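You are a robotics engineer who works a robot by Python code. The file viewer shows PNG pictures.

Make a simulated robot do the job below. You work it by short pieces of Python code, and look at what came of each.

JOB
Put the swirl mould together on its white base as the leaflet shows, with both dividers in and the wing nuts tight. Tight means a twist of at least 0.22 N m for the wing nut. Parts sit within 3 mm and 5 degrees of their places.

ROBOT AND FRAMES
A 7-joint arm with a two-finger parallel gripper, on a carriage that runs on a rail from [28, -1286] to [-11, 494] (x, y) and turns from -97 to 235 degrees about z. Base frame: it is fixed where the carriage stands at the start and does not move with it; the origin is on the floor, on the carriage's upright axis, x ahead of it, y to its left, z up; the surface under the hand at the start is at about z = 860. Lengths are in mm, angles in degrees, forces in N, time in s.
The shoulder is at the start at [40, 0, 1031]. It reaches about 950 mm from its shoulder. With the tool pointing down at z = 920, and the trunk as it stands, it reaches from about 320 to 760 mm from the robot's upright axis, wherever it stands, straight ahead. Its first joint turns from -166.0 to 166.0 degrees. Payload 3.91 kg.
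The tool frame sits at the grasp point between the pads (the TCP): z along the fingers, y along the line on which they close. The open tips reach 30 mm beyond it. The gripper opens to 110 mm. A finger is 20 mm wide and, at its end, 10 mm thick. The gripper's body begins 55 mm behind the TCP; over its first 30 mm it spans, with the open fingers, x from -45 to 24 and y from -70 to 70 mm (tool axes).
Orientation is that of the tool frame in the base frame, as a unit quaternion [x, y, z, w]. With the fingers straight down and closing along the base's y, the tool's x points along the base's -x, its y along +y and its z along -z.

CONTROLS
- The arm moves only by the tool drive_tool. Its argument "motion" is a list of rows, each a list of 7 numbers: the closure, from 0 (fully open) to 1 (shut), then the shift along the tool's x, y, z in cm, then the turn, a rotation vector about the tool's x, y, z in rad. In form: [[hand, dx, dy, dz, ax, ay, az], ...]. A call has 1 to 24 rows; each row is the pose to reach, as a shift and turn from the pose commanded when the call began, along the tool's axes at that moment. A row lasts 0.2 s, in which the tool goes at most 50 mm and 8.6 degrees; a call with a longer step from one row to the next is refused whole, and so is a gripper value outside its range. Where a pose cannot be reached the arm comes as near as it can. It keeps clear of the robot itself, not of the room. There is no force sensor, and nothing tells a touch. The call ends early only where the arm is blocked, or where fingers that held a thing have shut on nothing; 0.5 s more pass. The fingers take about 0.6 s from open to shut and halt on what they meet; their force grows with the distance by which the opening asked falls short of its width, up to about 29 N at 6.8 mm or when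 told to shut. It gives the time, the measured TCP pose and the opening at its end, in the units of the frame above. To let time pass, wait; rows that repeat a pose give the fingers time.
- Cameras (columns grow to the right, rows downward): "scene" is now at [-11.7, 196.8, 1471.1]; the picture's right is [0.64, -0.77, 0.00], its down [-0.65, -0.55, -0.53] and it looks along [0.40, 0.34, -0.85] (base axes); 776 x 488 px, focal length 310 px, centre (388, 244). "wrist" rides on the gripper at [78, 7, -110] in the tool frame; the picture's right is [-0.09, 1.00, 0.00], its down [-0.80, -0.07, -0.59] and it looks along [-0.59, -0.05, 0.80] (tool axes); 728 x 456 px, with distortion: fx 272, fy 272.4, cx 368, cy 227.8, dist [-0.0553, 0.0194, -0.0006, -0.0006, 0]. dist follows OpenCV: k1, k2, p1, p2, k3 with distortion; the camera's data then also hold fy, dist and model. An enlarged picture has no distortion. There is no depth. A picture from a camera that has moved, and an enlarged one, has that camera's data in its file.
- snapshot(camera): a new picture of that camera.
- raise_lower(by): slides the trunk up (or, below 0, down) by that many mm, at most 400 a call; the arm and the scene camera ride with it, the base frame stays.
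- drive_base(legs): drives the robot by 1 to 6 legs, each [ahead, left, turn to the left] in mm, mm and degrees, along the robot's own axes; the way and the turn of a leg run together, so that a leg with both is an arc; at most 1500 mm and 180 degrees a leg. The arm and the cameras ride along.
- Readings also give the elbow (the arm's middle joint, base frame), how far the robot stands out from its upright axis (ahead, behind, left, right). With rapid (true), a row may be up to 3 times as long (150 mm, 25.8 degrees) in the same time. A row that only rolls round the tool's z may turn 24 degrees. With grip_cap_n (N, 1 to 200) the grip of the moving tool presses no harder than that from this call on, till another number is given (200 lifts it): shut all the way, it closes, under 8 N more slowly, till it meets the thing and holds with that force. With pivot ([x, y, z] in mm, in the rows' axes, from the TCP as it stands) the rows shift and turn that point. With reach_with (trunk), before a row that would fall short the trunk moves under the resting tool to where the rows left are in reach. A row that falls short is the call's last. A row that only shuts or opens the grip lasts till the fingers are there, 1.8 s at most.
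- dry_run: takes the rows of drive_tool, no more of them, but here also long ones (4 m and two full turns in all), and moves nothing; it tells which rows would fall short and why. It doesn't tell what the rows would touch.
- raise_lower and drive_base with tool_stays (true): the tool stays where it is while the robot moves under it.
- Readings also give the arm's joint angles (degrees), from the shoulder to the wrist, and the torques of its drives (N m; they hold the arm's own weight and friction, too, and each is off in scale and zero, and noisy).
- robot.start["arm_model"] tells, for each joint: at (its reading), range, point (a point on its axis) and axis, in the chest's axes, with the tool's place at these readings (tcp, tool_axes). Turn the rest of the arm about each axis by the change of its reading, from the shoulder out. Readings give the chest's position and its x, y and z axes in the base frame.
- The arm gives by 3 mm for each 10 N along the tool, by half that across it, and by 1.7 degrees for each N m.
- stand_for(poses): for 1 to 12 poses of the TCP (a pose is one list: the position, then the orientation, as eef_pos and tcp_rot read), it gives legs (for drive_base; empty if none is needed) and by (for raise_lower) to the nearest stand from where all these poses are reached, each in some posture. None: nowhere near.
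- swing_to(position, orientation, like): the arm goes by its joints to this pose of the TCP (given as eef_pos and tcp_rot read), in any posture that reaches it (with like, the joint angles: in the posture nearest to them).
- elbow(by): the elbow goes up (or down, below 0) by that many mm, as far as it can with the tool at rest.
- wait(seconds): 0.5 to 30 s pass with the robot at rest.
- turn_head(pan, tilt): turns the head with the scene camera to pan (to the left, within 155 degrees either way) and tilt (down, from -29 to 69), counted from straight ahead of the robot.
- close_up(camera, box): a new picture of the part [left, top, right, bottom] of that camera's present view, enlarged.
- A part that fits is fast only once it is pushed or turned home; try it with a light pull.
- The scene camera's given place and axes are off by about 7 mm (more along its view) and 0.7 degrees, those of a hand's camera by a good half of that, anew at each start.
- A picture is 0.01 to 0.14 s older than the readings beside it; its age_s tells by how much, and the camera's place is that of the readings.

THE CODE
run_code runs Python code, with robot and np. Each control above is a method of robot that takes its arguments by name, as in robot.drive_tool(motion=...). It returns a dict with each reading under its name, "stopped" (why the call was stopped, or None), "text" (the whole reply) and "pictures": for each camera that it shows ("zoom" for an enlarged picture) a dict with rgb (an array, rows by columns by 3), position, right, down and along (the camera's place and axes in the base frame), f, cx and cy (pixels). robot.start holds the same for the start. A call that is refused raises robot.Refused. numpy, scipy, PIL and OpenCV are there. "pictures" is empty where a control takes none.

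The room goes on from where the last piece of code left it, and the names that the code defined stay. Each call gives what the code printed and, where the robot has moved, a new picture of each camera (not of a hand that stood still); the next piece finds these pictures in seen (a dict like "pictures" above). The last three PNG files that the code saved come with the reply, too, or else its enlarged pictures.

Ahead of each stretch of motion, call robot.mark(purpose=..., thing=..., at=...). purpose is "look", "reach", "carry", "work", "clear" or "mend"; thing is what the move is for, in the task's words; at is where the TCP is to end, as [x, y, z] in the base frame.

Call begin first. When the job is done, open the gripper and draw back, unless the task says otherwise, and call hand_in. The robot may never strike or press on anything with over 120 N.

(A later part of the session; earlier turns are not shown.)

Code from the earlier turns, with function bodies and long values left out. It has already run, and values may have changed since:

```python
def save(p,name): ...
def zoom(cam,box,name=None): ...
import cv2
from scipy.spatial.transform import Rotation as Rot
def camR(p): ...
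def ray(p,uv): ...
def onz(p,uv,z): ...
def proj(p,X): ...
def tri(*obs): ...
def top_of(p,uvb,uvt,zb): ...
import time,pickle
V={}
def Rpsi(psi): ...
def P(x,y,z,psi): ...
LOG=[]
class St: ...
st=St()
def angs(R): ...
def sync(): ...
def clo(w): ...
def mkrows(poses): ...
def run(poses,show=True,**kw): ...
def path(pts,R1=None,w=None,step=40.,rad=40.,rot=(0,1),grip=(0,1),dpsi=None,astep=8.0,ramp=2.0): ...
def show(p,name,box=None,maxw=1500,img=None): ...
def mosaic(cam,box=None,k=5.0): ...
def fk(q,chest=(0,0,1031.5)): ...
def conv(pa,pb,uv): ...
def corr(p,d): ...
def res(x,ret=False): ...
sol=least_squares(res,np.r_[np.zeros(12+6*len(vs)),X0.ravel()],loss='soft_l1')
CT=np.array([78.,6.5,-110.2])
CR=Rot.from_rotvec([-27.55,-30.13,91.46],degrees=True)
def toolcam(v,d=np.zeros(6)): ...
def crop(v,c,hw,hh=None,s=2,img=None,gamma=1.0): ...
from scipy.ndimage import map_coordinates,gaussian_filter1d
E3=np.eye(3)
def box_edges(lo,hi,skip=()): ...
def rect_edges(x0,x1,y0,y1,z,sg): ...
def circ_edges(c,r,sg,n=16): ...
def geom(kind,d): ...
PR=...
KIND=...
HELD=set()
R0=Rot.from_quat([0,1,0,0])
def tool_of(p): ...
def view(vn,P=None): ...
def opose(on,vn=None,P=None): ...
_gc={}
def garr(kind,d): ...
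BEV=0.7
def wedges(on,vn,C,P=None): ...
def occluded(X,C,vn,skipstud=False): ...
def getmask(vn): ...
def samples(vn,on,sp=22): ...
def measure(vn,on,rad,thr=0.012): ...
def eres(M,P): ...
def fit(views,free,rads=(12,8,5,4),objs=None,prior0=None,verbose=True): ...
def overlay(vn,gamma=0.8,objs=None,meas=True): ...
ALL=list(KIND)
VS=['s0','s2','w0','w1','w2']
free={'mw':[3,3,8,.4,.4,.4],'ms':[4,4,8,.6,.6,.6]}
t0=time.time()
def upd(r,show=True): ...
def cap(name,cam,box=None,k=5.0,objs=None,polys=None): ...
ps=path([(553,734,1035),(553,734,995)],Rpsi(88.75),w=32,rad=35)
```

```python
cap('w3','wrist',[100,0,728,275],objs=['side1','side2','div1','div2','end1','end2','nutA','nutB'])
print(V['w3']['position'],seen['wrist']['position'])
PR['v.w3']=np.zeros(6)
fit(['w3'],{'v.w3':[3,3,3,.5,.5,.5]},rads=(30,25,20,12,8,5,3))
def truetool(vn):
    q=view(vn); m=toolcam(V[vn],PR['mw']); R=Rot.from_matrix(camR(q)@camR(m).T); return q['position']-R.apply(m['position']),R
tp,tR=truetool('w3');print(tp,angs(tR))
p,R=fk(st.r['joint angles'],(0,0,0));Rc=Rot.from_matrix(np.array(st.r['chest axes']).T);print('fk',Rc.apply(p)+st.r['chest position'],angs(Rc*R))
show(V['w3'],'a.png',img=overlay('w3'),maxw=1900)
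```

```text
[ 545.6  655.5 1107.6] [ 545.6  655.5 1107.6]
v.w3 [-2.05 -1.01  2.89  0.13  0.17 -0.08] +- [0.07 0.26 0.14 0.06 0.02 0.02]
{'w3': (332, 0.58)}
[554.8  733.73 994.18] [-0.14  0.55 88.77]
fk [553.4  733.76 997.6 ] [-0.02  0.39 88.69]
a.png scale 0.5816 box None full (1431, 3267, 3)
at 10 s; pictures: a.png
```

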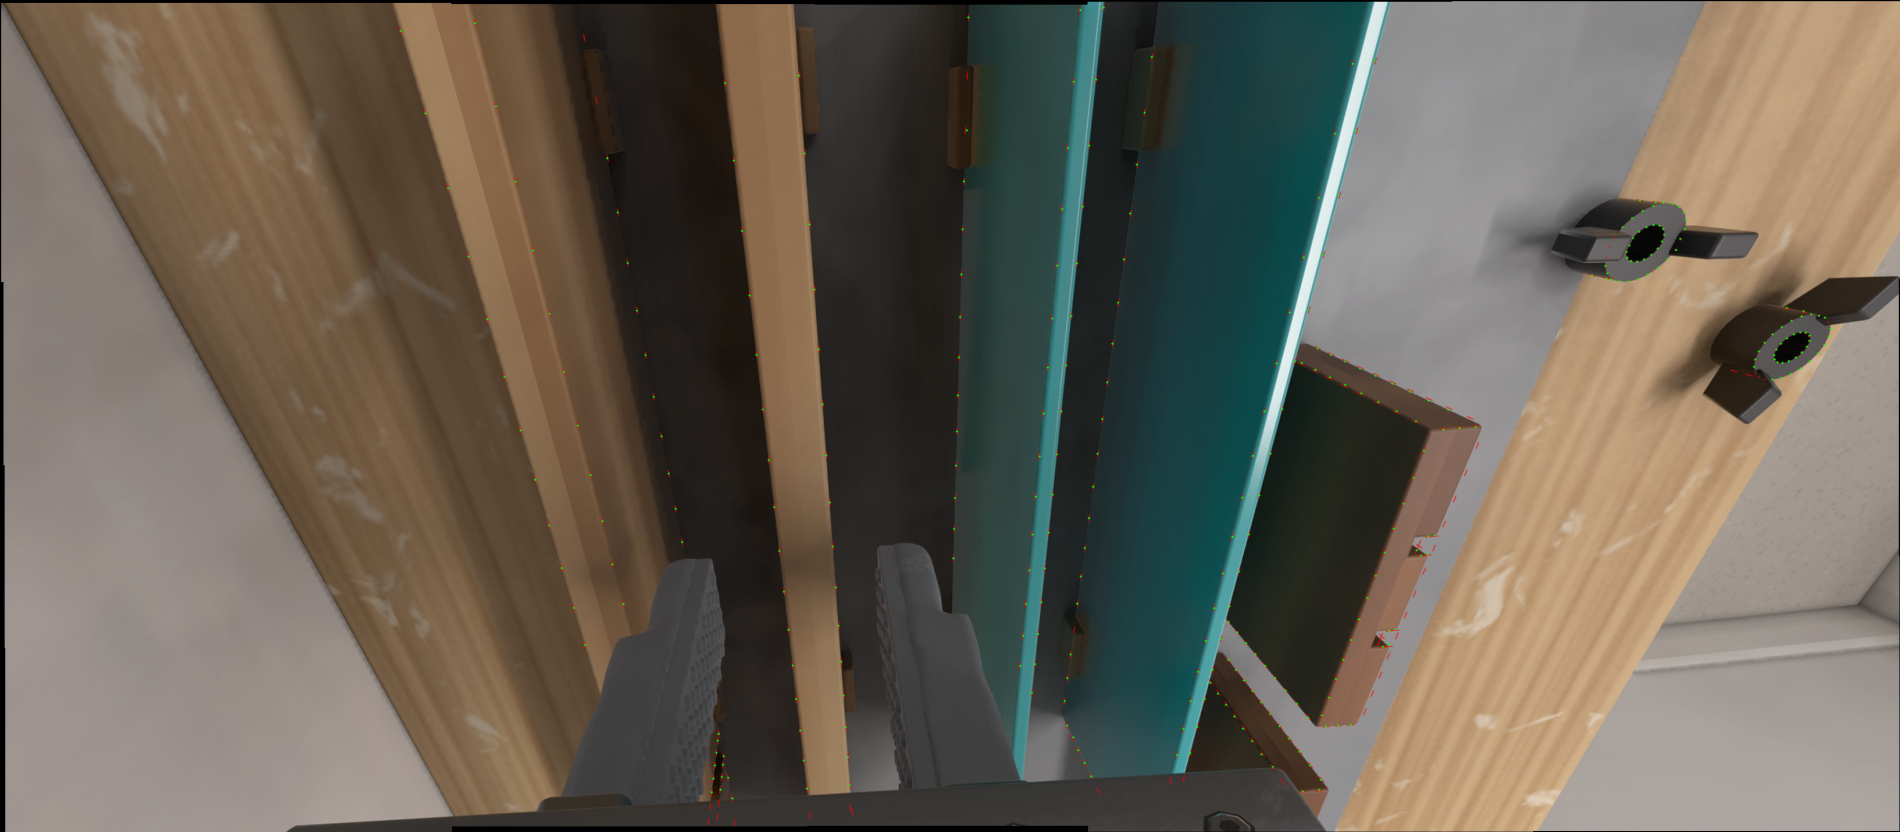

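```python
STOP={}
def addstop(name,rd): STOP[name]=(np.array(rd['eef_pos'],float),Rot.from_quat(rd['tcp_rot']))
for k in('w0','w1','w2','w3'):
    addstop(k[1:],V[k]['rd']);V[k]['stop']=k[1:]
for k in('s0','s1','s2'): V[k]['stop']=k[1:]
def tpose(sn,P=None):
    P=P or PR; d=P.get('t.'+sn,np.zeros(6)); p,R=STOP[sn]; return p+d[:3],Rot.from_rotvec(d[3:],degrees=True)*R
def view(vn,P=None):
    P=P or PR; v=V[vn]
    if v['cam']=='scene': return corr(v,P['ms']+P.get('v.'+vn,np.zeros(6)))
    tp,tR=tpose(v['stop'],P); q=toolcam(v,P['mw']); q['position']=tp+tR.apply(q['position'])
    q['right'],q['down'],q['along']=tR.apply([q['right'],q['down'],q['along']]); return q
def opose(on,vn=None,P=None):
    P=P or PR; x=P[on]; R=Rot.from_euler('zyx',x[[5,4,3]],degrees=True); t=x[:3]
    if on in HELD:
        tp,tR=tpose(V[vn]['stop'],P); G=tR*R0.inv(); return tp+G.apply(t),(G*R).as_matrix()
    return t,R.as_matrix()
geom0=geom
def geom(kind,d):
    if kind.startswith('pad'):
        w,hx,zt=d; e=[]
        for s in(-1,1):
            y=s*w/2
            e.append((np.array([-hx+2,y,-zt]),np.array([hx-2,y,-zt]),-s*E3[1],-E3[2],0.))
            e.append((np.array([-hx,y,-zt+2]),np.array([-hx,y,-zt+20]),-s*E3[1],-E3[0],0.))
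            e.append((np.array([hx,y,-zt+2]),np.array([hx,y,-zt+20]),-s*E3[1],E3[0],0.))
            e.append((np.array([-hx,y+s*.6,-zt]),np.array([-hx,y+s*3,-zt]),-E3[0],-E3[2],0.))
        return e,[]
    return geom0(kind,d)
getmask0=getmask
def samples_wrap(f):
    def g(vn,on,sp=22):
        global getmask
        getmask=(lambda vn:np.ones(V[vn]['rgb'].shape[:2],np.uint8)) if on.startswith('pad') else getmask0
        try: return f(vn,on,sp)
        finally: getmask=getmask0
    return g
samples=samples_wrap(samples)
def fit(views,free,rads=(12,8,5,4),objs=None,prior0=None,verbose=True):
    for k in free:
        if k not in PR: PR[k]=np.zeros(6)
    P0={k:np.array((prior0 or {}).get(k,np.zeros(6) if k[:2] in('v.','t.') else PR[k]),float) for k in free}
    idx=[(k,i) for k in free for i in range(len(PR[k])) if free[k][i]>0]; sg=np.array([free[k][i] for k,i in idx],float)
    for rad in rads:
        Ms=[measure(vn,on,rad if V[vn]['cam']=='wrist' else max(3,min(rad,rad*0.4+1))) for vn in views for on in V[vn]['objs'] if objs is None or on in objs]; Ms=[m for m in Ms if m]
        for it in range(4):
            H=np.diag(1/sg**2);g=np.array([PR[k][i]-P0[k][i] for k,i in idx])/sg**2
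            for M in Ms:
                r=eres(M,PR);M['r']=r;v=V[M['v']]
                if it==0:
                    dep=[M['o'],'D.'+KIND[M['o']]]+(['mw'] if v['cam']=='wrist' else ['ms','v.'+M['v']])
                    if v['cam']=='wrist' or M['o'] in HELD: dep.append('t.'+v['stop'])
                    J=np.zeros((len(r),len(idx)))
                    for c,(k,i) in enumerate(idx):
                        if k in dep:
                            P=dict(PR);P[k]=PR[k].astype(float).copy();P[k][i]+=1e-3;J[:,c]=(eres(M,P)-r)/1e-3
                    M['J']=J
                J=M['J'];w=M['w']/(1+(r/max(1.0,rad/4))**2)/2.0**2
                H+=J.T@(J*w[:,None]);g+=J.T@(w*r)
            dx=-np.linalg.solve(H,g)
            for (k,i),d in zip(idx,dx): PR[k]=PR[k].astype(float);PR[k][i]+=d
    sd=np.sqrt(np.diag(np.linalg.inv(H)))
    if verbose:
        for k in free: print(k,PR[k],'+-',np.array([s for (kk,i),s in zip(idx,sd) if kk==k]))
        print({vn:(sum(len(M['r']) for M in Ms if M['v']==vn),sum(len(samples(vn,on)[0]) for on in V[vn]['objs']),round(float(np.median(abs(np.concatenate([M['r'] for M in Ms if M['v']==vn]+[np.zeros(1)])))),2)) for vn in views})
    st.Ms=Ms; return Ms
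KIND['pad0']='pad0';PR['D.pad0']=np.array([111.4,10,30.]);PR['pad0']=np.zeros(6);HELD.add('pad0');V['w0']['objs']=['base','pad0']
def sett(sn,tp,tR): PR['t.'+sn]=np.r_[tp-STOP[sn][0],(tR*STOP[sn][1].inv()).as_rotvec(degrees=True)]
for k in('w0','w1','w2'): sett(k[1:],*tool_of(V[k]))
sett('3',tp,tR)
for k in list(free):
    if k.startswith('v.'): del free[k]
for k in '0123': free['t.'+k]=[1,1,1,.1,.1,.1]
for k in('s0','s2'): free['v.'+k]=[1,1,1,.1,.1,.1]
free['D.pad0']=[.4,.4,.3]
VS=['s0','s2','w0','w1','w2','w3']
fit(VS,free,prior0={'mw':np.zeros(6),'ms':np.zeros(6)},rads=(12,8,6,4,3))
for k in('w0','w1','w2','w3'):
    a,b=tool_of(V[k]);c,d=tpose(k[1:]);print(k,'fit',c,angs(d),'fit-cam',c-a,(d*b.inv()).as_rotvec(degrees=True))
show(V['w0'],'a.png',img=overlay('w0'),box=[300,0,2800,1300],maxw=1900)
```

```text
mw [  2.12  -0.   -10.72  -0.06   0.46  -0.24] +- [0.24 0.29 0.59 0.07 0.07 0.06]
ms [-1.72  3.42  6.76  0.33  0.36  0.29] +- [1.12 1.29 1.27 0.11 0.09 0.08]
base [367.22 252.07 885.56   0.     0.    -0.17] +- [0.53 0.54 0.91 0.06]
side1 [552.18 735.09 951.74   0.    -0.5   -1.19] +- [0.57 0.76 0.83 0.19 0.  ]
side2 [602.31 734.14 951.72   0.    -0.52  -1.2 ] +- [0.64 0.78 0.91 0.15 0.05]
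end1 [410.33 873.33 942.13   0.    -0.21  -1.19] +- [0.61 0.89 0.83 0.23 0.25]
end2 [407.91 763.23 942.31   0.    -0.32  -1.34] +- [0.56 0.74 0.79 0.15 0.12]
div1 [454.49 736.97 952.16   0.    -2.2   -1.2 ] +- [0.54 0.74 0.78 0.1  0.05]
div2 [499.54 736.16 952.13   0.    -2.19  -1.21] +- [0.55 0.75 0.8  0.11 0.06]
bar1 [333.83 581.41 883.37   4.11   0.6   11.63] +- [0.55 0.59 0.84 0.28 0.52 0.11]
bar2 [458.64 542.44 883.19   2.04   3.41  61.98] +- [0.54 0.57 0.85 0.87 0.54 0.14]
nutA [327.81 700.81 881.5    0.     0.     0.  ] +- [0.58 0.68 0.84]
nutB [263.39 735.24 873.51   0.     0.     0.  ] +- [0.63 0.72 0.87]
D.base [359.35 138.16  44.06  12.7  320.69 144.01   3.79  99.94   3.05] +- [0.59 0.3  0.11 0.09 0.56 0.23 0.08 0.38 0.06]
D.side [320.08  84.35  12.21 120.15  12.76   4.9 ] +- [0.57 0.6  0.07 0.23 0.14 0.16]
D.end [85.08 75.15 11.46 13.31  4.76  4.94] +- [0.21 0.42 0.1  0.1  0.19 0.19]
D.div [236.69  84.83   4.02] +- [0.47 0.33 0.06]
D.bar [115.58  26.21  12.     4.81   7.     6.48] +- [0.25 0.11 0.32 0.07 2.   0.51]
D.nut [ 8.98  4.2  14.  ] +- [0.04 0.05 2.  ]
t.0 [ 0.   -0.22 -0.12  0.03  0.07  0.02] +- [0.62 0.66 0.67 0.07 0.08 0.06]
t.1 [-0.45 -0.04  0.1   0.06 -0.04  0.02] +- [0.59 0.64 0.63 0.07 0.08 0.06]
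t.2 [-0.03 -0.38 -0.91 -0.03 -0.02 -0.  ] +- [0.54 0.56 0.56 0.07 0.07 0.06]
t.3 [0.6  0.37 0.52 0.04 0.01 0.02] +- [0.56 0.63 0.58 0.07 0.07 0.06]
v.s0 [ 0.17  0.09 -0.19  0.01  0.01  0.02] +- [0.84 0.83 0.78 0.08 0.08 0.07]
v.s2 [-0.27  0.12  0.3  -0.   -0.   -0.01] +- [0.84 0.84 0.78 0.08 0.08 0.07]
D.pad0 [111.28   9.96  30.05] +- [0.35 0.1  0.29]
{'s0': (713, 722, 0.25), 's2': (617, 614, 0.23), 'w0': (127, 127, 0.26), 'w1': (134, 138, 0.29), 'w2': (472, 503, 0.31), 'w3': (359, 379, 0.23)}
w0 fit [ 458.8    75.48 1147.18] [ 0.03 -0.05  0.02] fit-cam [-0.53 -0.01 -0.26] [ 0.16 -0.03  0.08]
w1 fit [ 455.95  164.06 1080.4 ] [ 0.06  0.45 90.18] fit-cam [-0.17  0.09 -1.54] [-0.01 -0.12 -0.03]
w2 fit [ 443.17  628.42 1080.99] [ 0.05  0.39 90.56] fit-cam [-0.55 -0.09  0.92] [-0.03 -0.04  0.  ]
w3 fit [554.4  733.37 995.42] [-0.12  0.5  88.72] fit-cam [ 1.25  0.1  -1.89] [-0.1   0.06  0.12]
a.png scale 0.76 box [300, 0, 2800, 1300] full (1561, 3012, 3)
at 10 s; pictures: a.png
```

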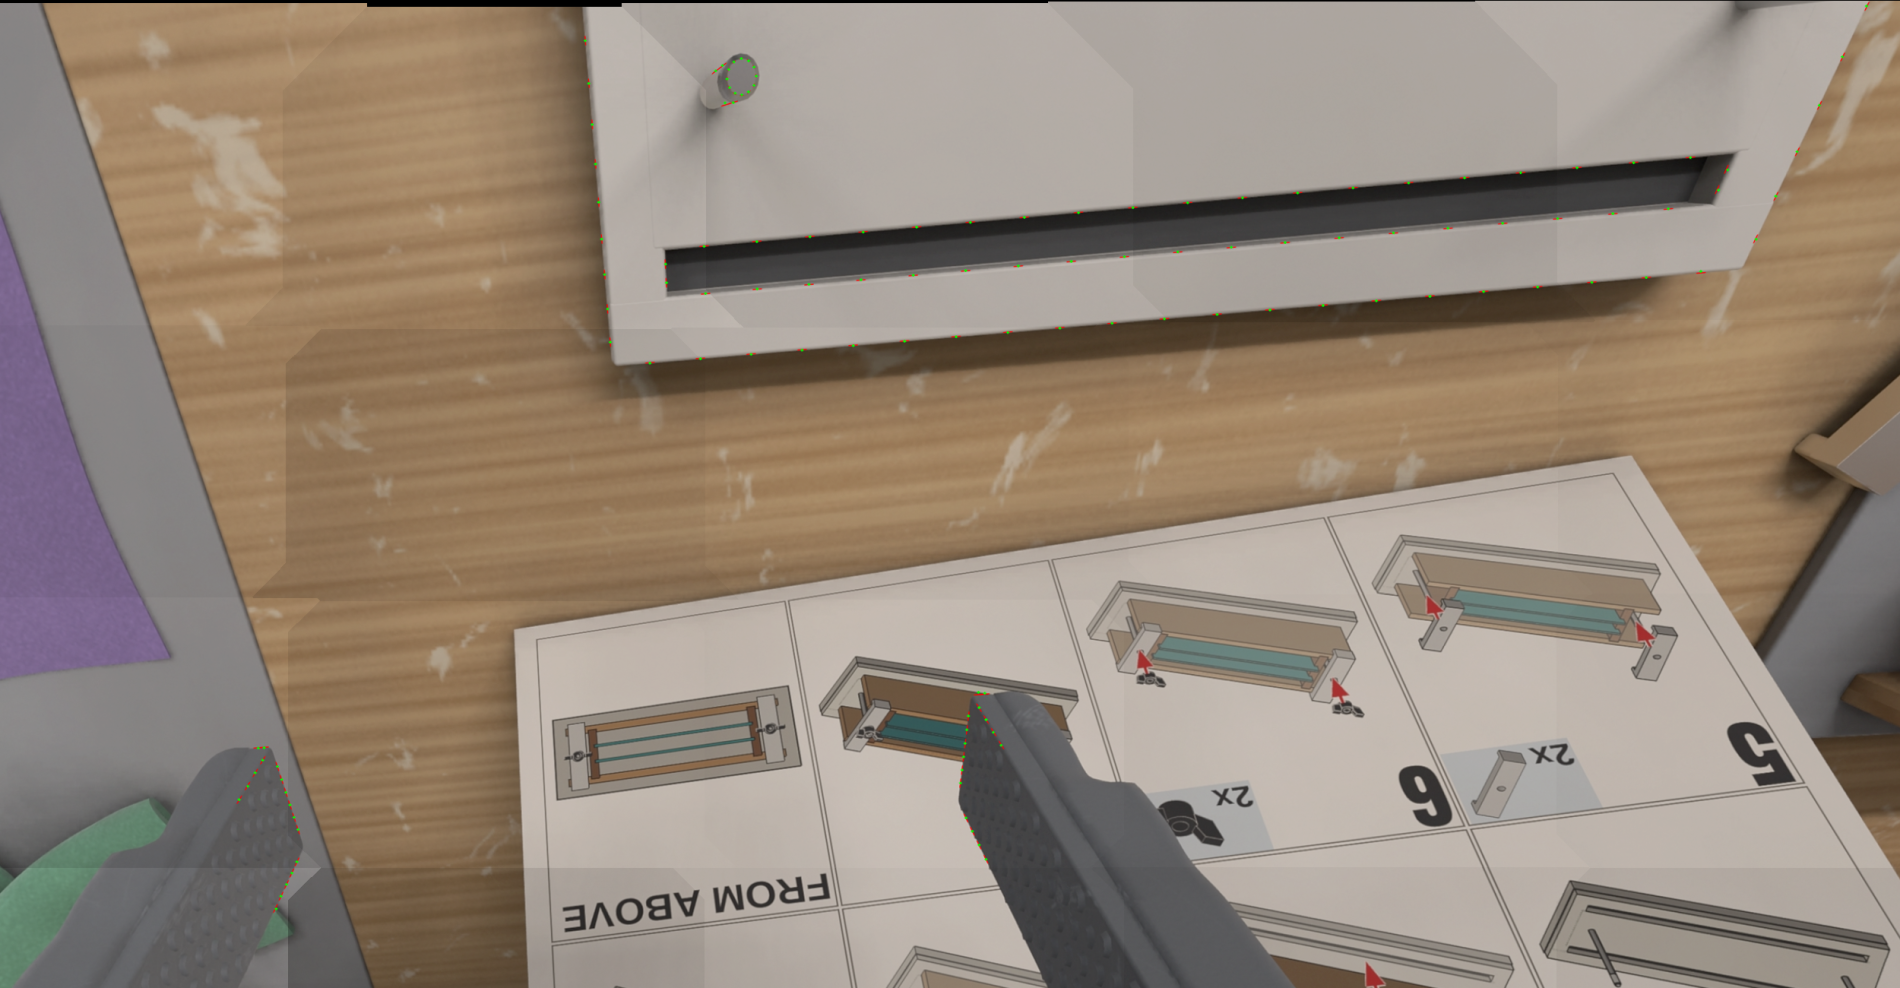

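```python
def upd(r,show=True):
    st.r=r; st.p=np.array(r['eef_pos'],float); st.R=Rot.from_quat(r['tcp_rot']); st.w=r['grip_width']
    LOG.append({k:v for k,v in r.items() if k not in('pictures','text')}); LOG[-1].update(cmd=(st.cp.copy(),st.cR))
    st.sn='n%d'%len(LOG); addstop(st.sn,r)
    if show:
        print(st.sn,'t',r['t'],'stopped',r['stopped'],'read',st.p,angs(st.R),'w',st.w,'| cmd',st.cp,'err',st.p-st.cp,(st.R*st.cR.inv()).as_rotvec(degrees=True))
        print('   q',r['joint angles'],'tau',r['joint torques'],'chest',r['chest position'])
def cap(name,cam,box=None,k=5.0,objs=None,polys=None):
    p=mosaic(cam,box,k); p.update(stop=st.sn,rd=LOG[-1],objs=objs or [],polys=polys or []); V[name]=p; return p
st.sn='3'
def here(): return tpose(st.sn)
def seterr():
    p,R=here(); st.ep=p-st.cp; st.eR=R*st.cR.inv(); print('err now',st.ep,st.eR.as_rotvec(degrees=True))
def aim(p,R): return np.array(p,float)-st.ep, st.eR.inv()*R
def sbox(pts,m=12):
    uv=proj(corr(robot.snapshot(camera='scene')['pictures']['scene'],PR['ms']),pts); return [uv[:,0].min()-m,uv[:,1].min()-m,uv[:,0].max()+m,uv[:,1].max()+m]
def getpose(on):
    x=PR[on]; return x[:3].copy(),Rot.from_euler('zyx',x[[5,4,3]],degrees=True)
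def setpose(on,t,R): PR[on]=np.r_[t,R.as_euler('zyx',degrees=True)[::-1]]
def take(on):
    h='h'+on; KIND[h]=KIND[on]; HELD.add(h); tp,tR=here(); G=tR*R0.inv(); t,R=getpose(on); setpose(h,G.inv().apply(t-tp),G.inv()*R); print(h,PR[h]); return h
def inworld(h):
    tp,tR=here(); G=tR*R0.inv(); t,R=getpose(h); return tp+G.apply(t),G*R
def toolfor(h,t,R):
    th,Rh=getpose(h); G=R*Rh.inv(); return np.array(t)-G.apply(th),G*R0
def onbase(x,y,z,yaw=0):
    t,R=getpose('base'); return t+R.apply([x,y,z]),R*Rot.from_euler('z',yaw,degrees=True)
def relbase(t,R):
    tb,Rb=getpose('base'); return np.r_[Rb.inv().apply(t-tb),(Rb.inv()*R).as_euler('zyx',degrees=True)[::-1]]
seterr()
p,R=aim((552.7,735.1,941),Rpsi(88.8))
ps=path([p],R,step=25,rot=(0,0.6)); run(ps+[(p,R,1.0)])
TS=[.6,.6,.6,.06,.06,.06]
cap('w4','wrist',[60,0,728,275],objs=['side1','side2','div1','div2','end2'])
cap('s4','scene',[150,180,345,335],k=6,objs=['side1','side2','div1','div2','end1','end2'])
PR['v.s4']=PR['v.s2'].copy()
fit(['w4','s4'],{'t.'+st.sn:TS,'v.s4':[.3,.3,.3,.03,.03,.03],'side1':[1,1,1,.3,1,.3]},rads=(15,10,6,4,3),prior0={'v.s4':PR['v.s2']})
take('side1');seterr()
show(V['w4'],'a.png',img=overlay('w4'));show(V['s4'],'b.png',img=overlay('s4'))
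```

```text
err now [ 1.4  -0.63  0.42] [-0.12  0.5  -0.03]
n6 t 11.2 stopped None read [550.2 734.8 940.8] [ 0.48 -0.33 88.7 ] w 12.0 | cmd [551.3  735.73 940.58] err [-1.1  -0.93  0.22] [ 0.36  0.17 -0.13]
   q [-17.9, 38.7, 14.0, 84.7, -10.2, 57.3, -54.0] tau [-0.9, -19.95, 2.8, -6.01, 0.1, 0.11, -0.08] chest [-11.0, 460.6, 1032.8]
t.n6 [ 0.15 -0.11  0.62 -0.    0.01  0.03] +- [0.06 0.14 0.07 0.05 0.06 0.04]
v.s4 [-0.33  0.04  0.43  0.   -0.   -0.01] +- [0.23 0.23 0.23 0.02 0.02 0.02]
side1 [551.24 734.86 952.14  -0.03   0.24  -1.27] +- [0.12 0.18 0.24 0.12 0.09 0.08]
{'w4': (82, 216, 0.51), 's4': (410, 428, 0.3)}
hside1 [  0.29  -0.95  10.72   0.54   0.52 -90.01]
err now [-0.96 -1.04  0.83] [ 0.36  0.18 -0.09]
a.png scale 0.432 box None full (1432, 3472, 3)
b.png scale 1 box None full (930, 1170, 3)
at 11 s; pictures: scene, wrist, a.png, b.png
```

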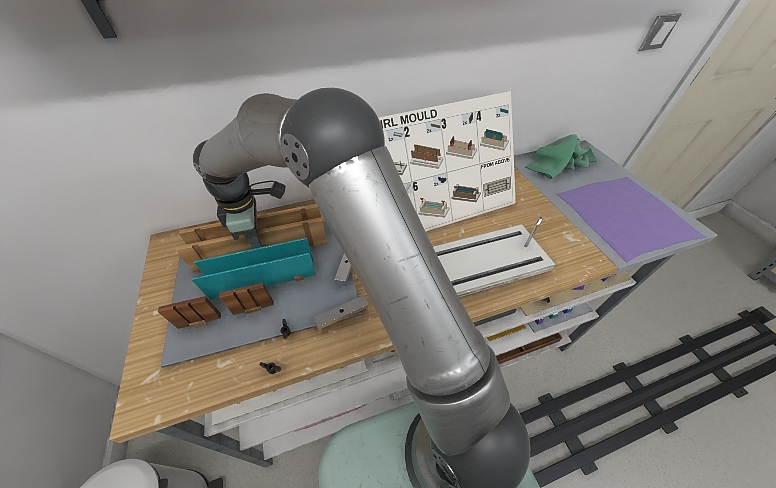

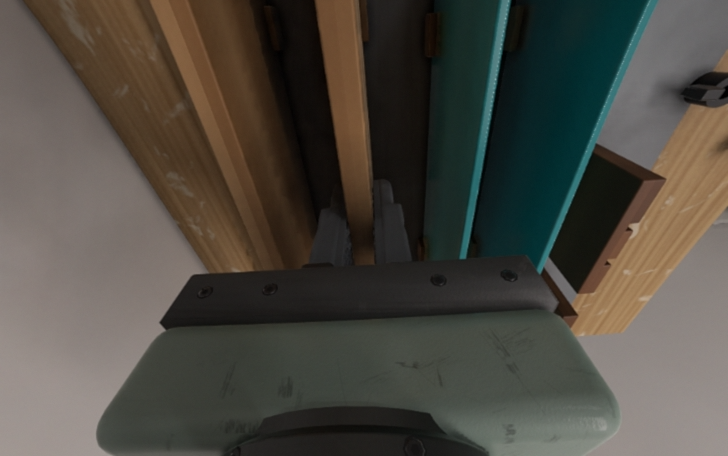

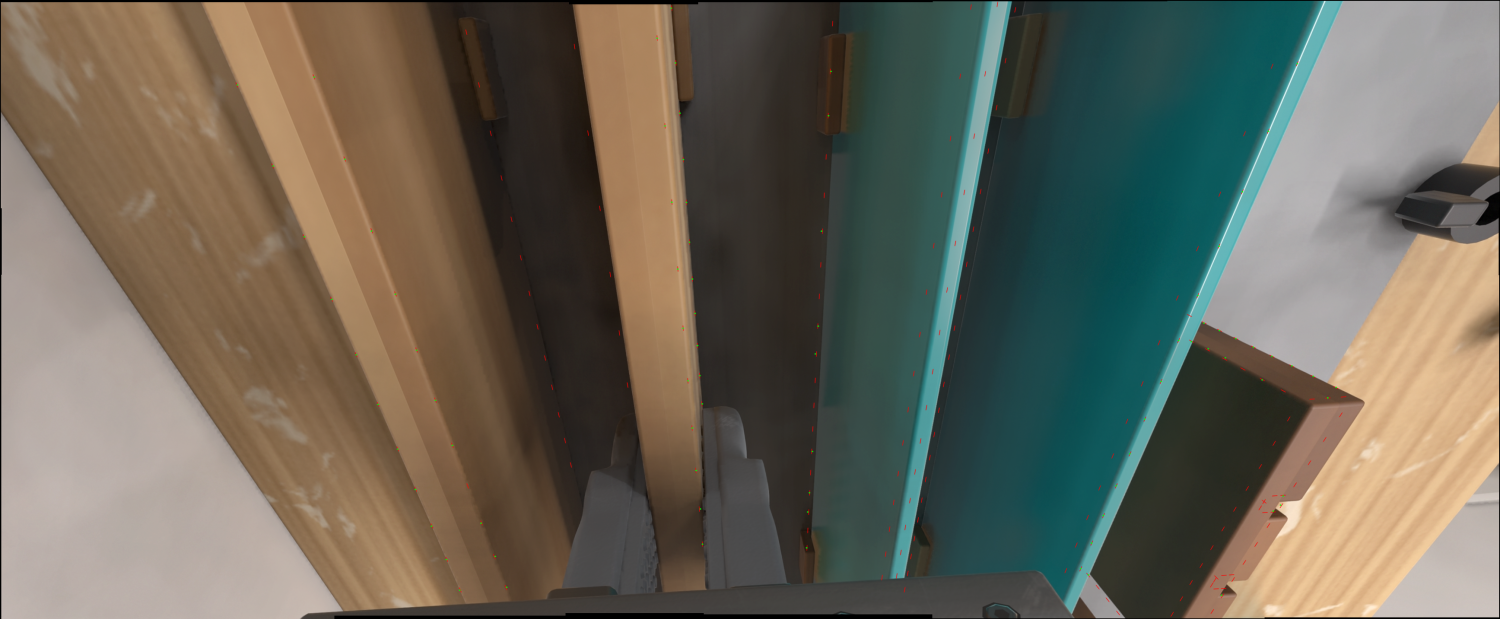

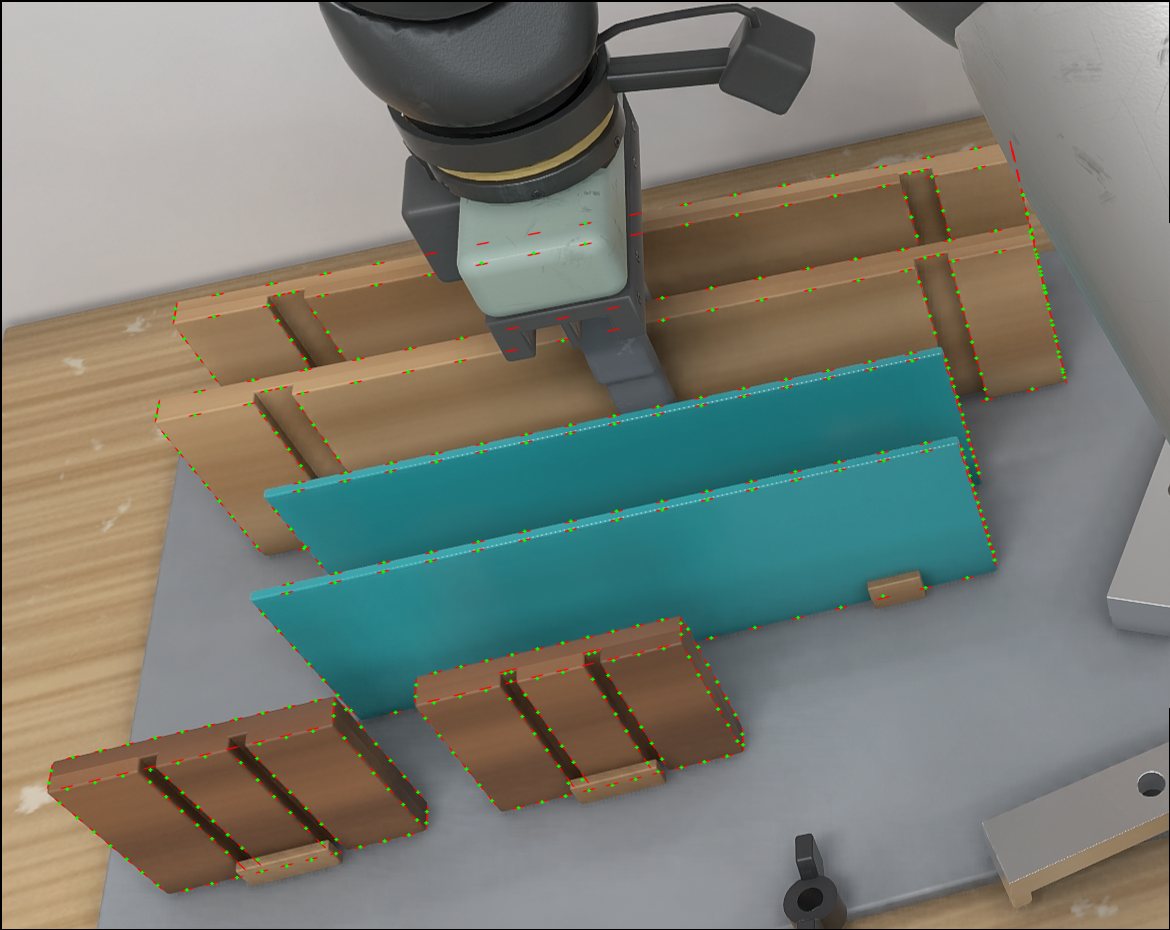

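```python
def grip_polys(vn):
    v=V[vn];q=view(vn);tp,tR=tpose(v['stop']);w=v['rd']['grip_width']/2;out=[]
    def hull(pts): out.append(cv2.convexHull(proj(q,tp+tR.apply(np.array(pts,float))).astype(np.int32))[:,0])
    for s in(-1,1): hull([(x,s*(w+y),z) for x in(-10,10) for y,z in((0,30),(9,30),(15,10),(19,-55),(0,-55))])
    hull([(x,y,z) for x in(-28,22) for y in(-60,60) for z in(-55,-115)])
    hull([(x,y,z) for x in(-50,40) for y in(-40,40) for z in(-75,-230)])
    hull([(x,y,z) for x in(60,110) for y in(-20,30) for z in(-100,-150)])
    # upper arm
    sh=np.array(v['rd']['chest position'])+[40,0,0];el=np.array(v['rd']['elbow']);pts=[]
    for c in(sh,el):
        d=c-q['position'];d/=np.linalg.norm(d);a=np.cross(d,[0,0,1]);a/=np.linalg.norm(a);b=np.cross(d,a)
        pts+=[c+52*(a*np.cos(t)+b*np.sin(t)) for t in np.linspace(0,6.28,16)]
    out.append(cv2.convexHull(proj(q,pts).astype(np.int32))[:,0])
    return out
def caps(name,box,objs):
    p=cap(name,'scene',box,k=6,objs=objs);PR['v.'+name]=PR['v.s2'].copy();p['polys']=grip_polys(name);return p
V['s4']['polys']=grip_polys('s4');V['s4'].pop('mask')
RADS=(50,40,30,20,12,8,5,3)
PR['t.'+st.sn]=np.zeros(6);PR['side1']=np.array([552.18,735.09,951.74,0,-0.5,-1.19])
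fit(['w4'],{'t.'+st.sn:[1,1,1,.1,.1,.1]},rads=RADS,objs=['side2','div1','div2','end2'])
fit(['w4','s4'],{'t.'+st.sn:[1,1,1,.1,.1,.1],'v.s4':[.3,.3,.3,.03,.03,.03],'side1':[1,1,1,.3,1,.3]},rads=(20,12,8,5,3),prior0={'v.s4':PR['v.s2']})
take('side1');seterr()
a,b=tool_of(V['w4']);c,d=here();print('fit',c,angs(d),'fit-cam',c-a,(d*b.inv()).as_rotvec(degrees=True))
show(V['w4'],'a.png',img=overlay('w4'),maxw=1900)
```

```text
t.n6 [ 1.34 -0.56 -1.3  -0.08  0.03  0.03] +- [0.04 0.13 0.06 0.05 0.03 0.03]
{'w4': (167, 212, 0.45)}
t.n6 [ 1.36 -0.57 -1.28 -0.09  0.03  0.03] +- [0.04 0.13 0.06 0.05 0.03 0.03]
v.s4 [-0.36  0.06  0.48  0.   -0.   -0.01] +- [0.23 0.23 0.24 0.02 0.02 0.02]
side1 [551.54 734.88 951.85   0.02  -0.32  -1.21] +- [0.11 0.22 0.25 0.13 0.08 0.08]
{'w4': (189, 210, 0.4), 's4': (361, 364, 0.25)}
hside1 [  0.74  -0.03  12.33  -0.03   0.37 -89.95]
err now [ 0.25 -1.5  -1.07] [ 0.27  0.2  -0.1 ]
fit [551.56 734.23 939.52] [ 0.39 -0.3  88.73] fit-cam [-0.06 -1.34 -0.16] [-0.15 -0.07  0.04]
a.png scale 0.5472 box None full (1432, 3472, 3)
at 11 s; pictures: a.png
```

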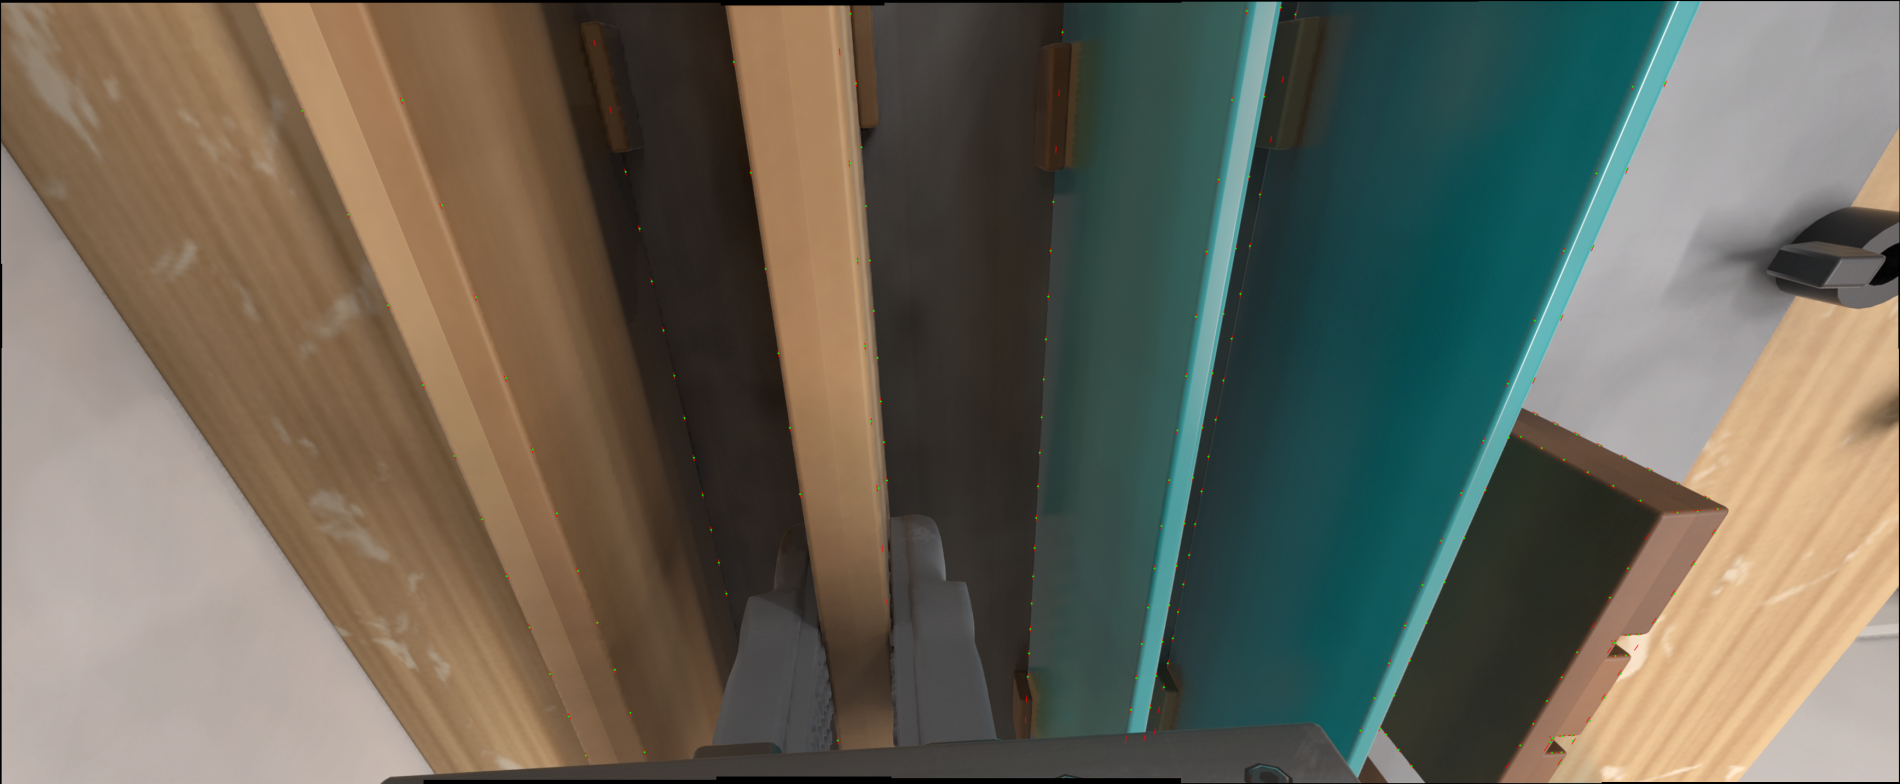

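```python
PR['D.side'][:3]=[320,85,12.15]
st.ep=np.array([0.5,-0.8,-0.5]);st.eR=Rot.from_rotvec([0,0.25,-0.05],degrees=True)
p,R=aim(*toolfor('hside1',*onbase(44.06,0,85+7)))
print(p,angs(R))
robot.mark(purpose='carry',thing='first long side',at=[411,251,948])
c=st.cp
run(path([(c[0],c[1],1065),(p[0],p[1],1065),p],R,rad=40,rot=(0.2,0.8),step=45))
cap('w5','wrist',[100,0,640,275],objs=['base','hside1'])
caps('s5',[375,170,570,320],['base','hside1'])
def locate(views,extra={},rads=RADS,sg=[1,1,1,.1,.1,.1]):
    w=[v for v in views if V[v]['cam']=='wrist']
    if w and 't.'+st.sn not in PR:
        a,b=tool_of(V[w[0]]);sett(st.sn,a,b);PR['t.'+st.sn]*=0.5
    fr={'t.'+st.sn:sg};pr={}
    for v in views:
        if V[v]['cam']=='scene': fr['v.'+v]=[.5,.5,.5,.05,.05,.05];pr['v.'+v]=PR['v.s2']
    fr.update(extra)
    fit(views,fr,rads=rads,prior0=pr);seterr()
locate(['w5','s5'],{'hside1':[.3,.1,.3,.1,.2,.05]})
def report(h,H):
    t,R=inworld(h);print('top',relbase(t,R),'bottom',relbase(t+R.apply([0,0,-H]),R)[:3])
report('hside1',85)
show(V['w5'],'a.png',img=overlay('w5'),maxw=1900);show(V['s5'],'b.png',img=overlay('s5'))
```

```text
[410.74 252.08 965.73] [ 0.37 -0.22 89.83]
n7 t 15.1 stopped None read [410.2 250.2 964.9] [ 0.49  0.   90.  ] w 11.4 | cmd [410.74 252.08 965.73] err [-0.54 -1.88 -0.83] [0.11 0.22 0.18]
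   q [28.2, 16.5, -1.5, 115.8, 1.1, 47.9, -120.0] tau [-0.31, -14.68, 0.87, -6.64, 0.01, 0.1, 0.0] chest [-11.1, 460.7, 1032.8]
t.n7 [ 0.56  0.21 -0.04  0.01 -0.01 -0.05] +- [0.15 0.37 0.19 0.08 0.09 0.04]
v.s5 [-0.27  0.09  0.33 -0.   -0.01 -0.  ] +- [0.39 0.38 0.47 0.03 0.03 0.05]
hside1 [  0.76   0.06  12.4   -0.04   0.33 -89.98] +- [0.29 0.05 0.24 0.05 0.15 0.04]
{'w5': (97, 98, 0.28), 's5': (125, 125, 0.3)}
err now [ 0.02 -1.67 -0.87] [0.13 0.21 0.13]
top [43.48 -0.89 91.7   0.16 -0.05  0.14] bottom [43.56 -0.64  6.71]
a.png scale 0.6742 box None full (1433, 2818, 3)
b.png scale 1 box None full (900, 1170, 3)
at 15 s; pictures: scene, wrist, a.png, b.png
```

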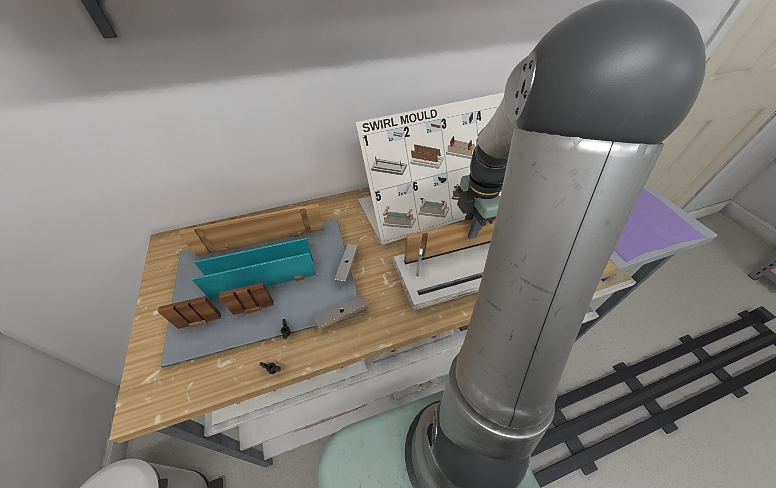

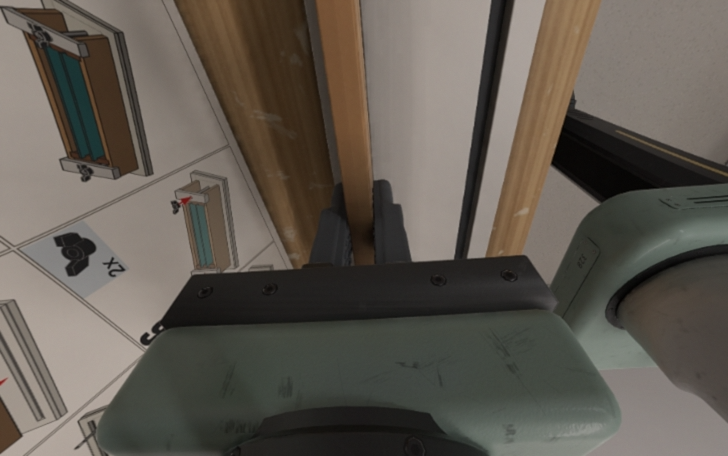

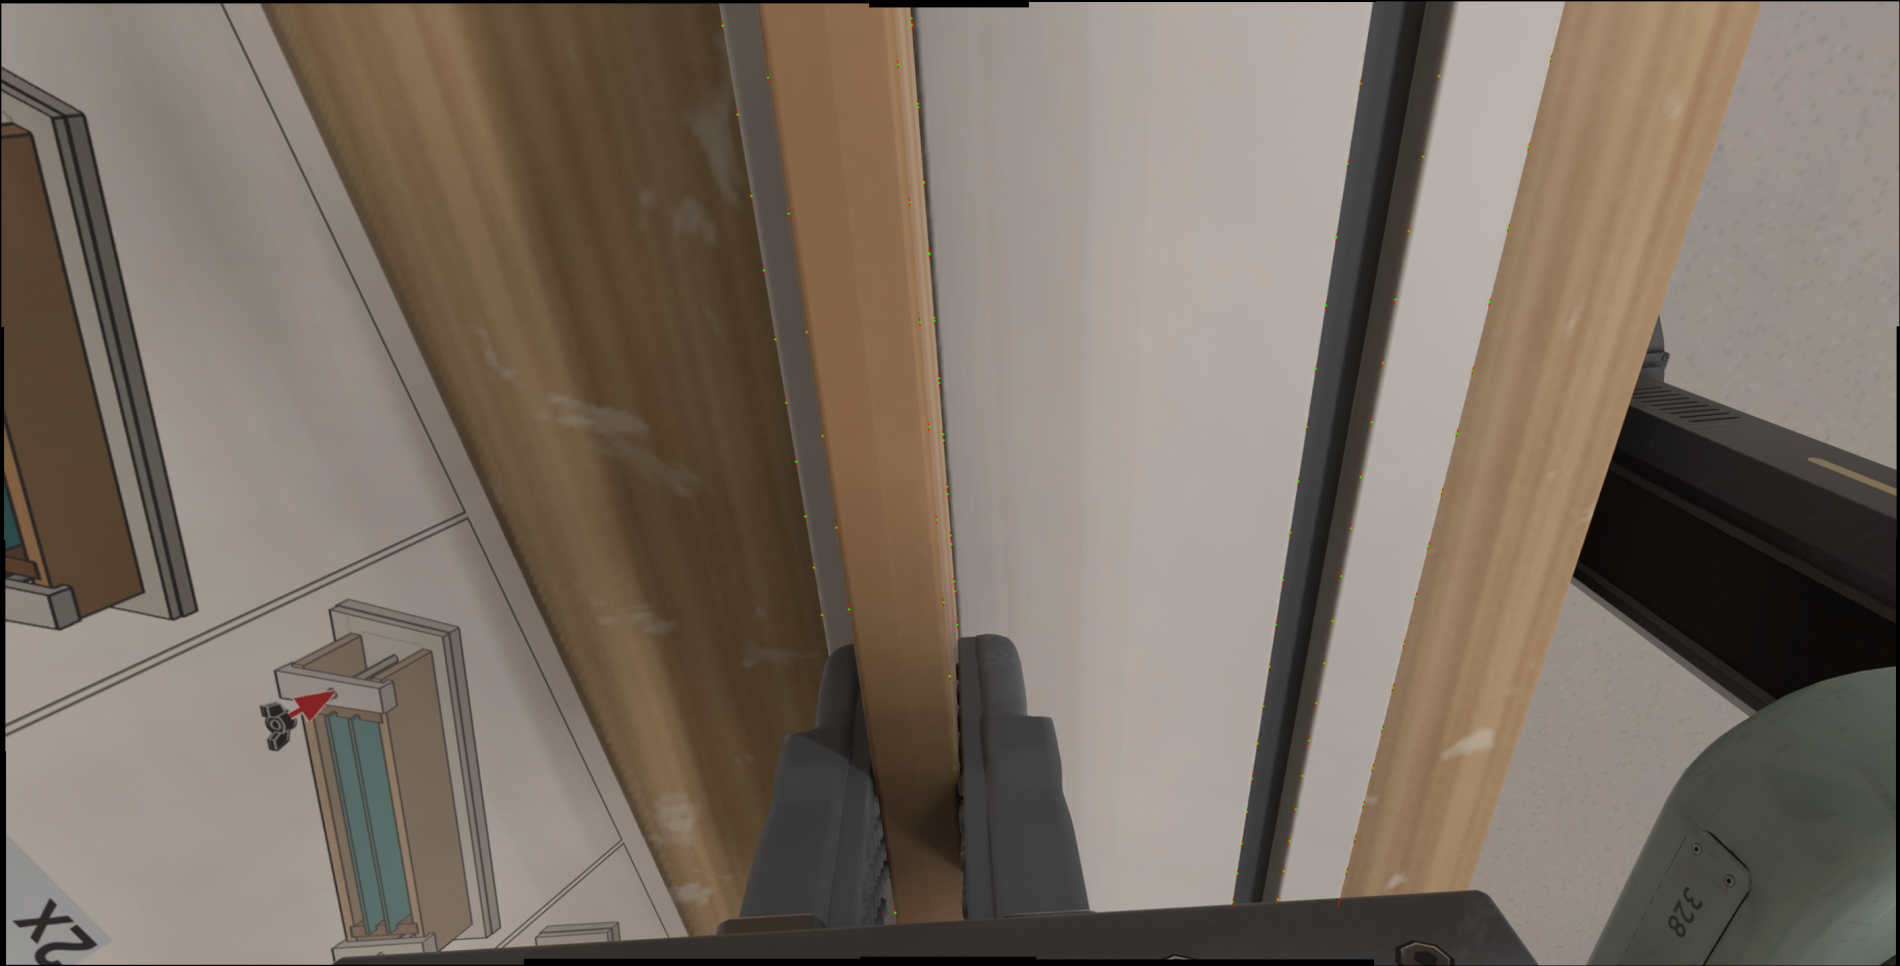

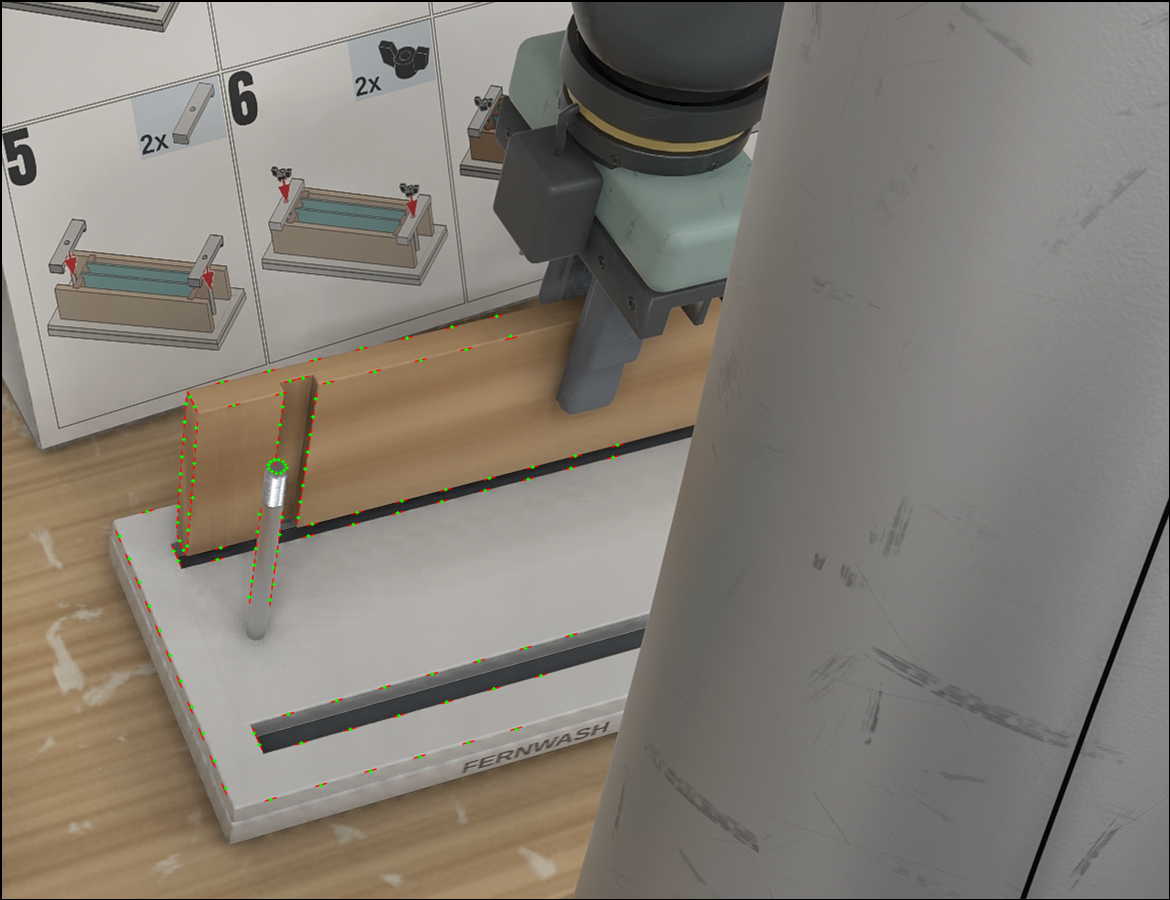

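```python
p,R=aim(*toolfor('hside1',*onbase(44.06,0,85+1.8)))
run(path([p],R,step=5,ramp=1))
cap('w6','wrist',[280,0,580,275],objs=['base','hside1'])
caps('s6',[380,210,509,315],['base','hside1'])
locate(['w6','s6'],rads=(20,12,8,5,3))
report('hside1',85)
show(V['s6'],'b.png',img=overlay('s6'))
```

```text
n8 t 15.8 stopped None read [412.8 252.1 960.5] [ 0.49  0.16 90.  ] w 11.4 | cmd [411.31 252.93 960.83] err [ 1.49 -0.83 -0.33] [0.28 0.33 0.32]
   q [28.1, 17.2, -1.4, 115.8, 1.1, 47.3, -119.8] tau [-0.05, -14.17, 0.88, -6.42, 0.0, -0.01, -0.15] chest [-10.9, 460.6, 1032.7]
t.n8 [-0.17 -0.69 -0.92  0.01 -0.05 -0.02] +- [0.14 0.26 0.18 0.07 0.09 0.04]
v.s6 [-0.35  0.12  0.3  -0.01 -0.02 -0.  ] +- [0.39 0.39 0.47 0.03 0.03 0.05]
{'w6': (95, 98, 0.31), 's6': (123, 124, 0.37)}
err now [ 1.32 -1.52 -1.24] [0.29 0.28 0.3 ]
top [45.38  0.13 86.43  0.17  0.07  0.17] bottom [45.27  0.37  1.43]
b.png scale 1 box None full (630, 775, 3)
at 16 s; pictures: scene, wrist, b.png
```

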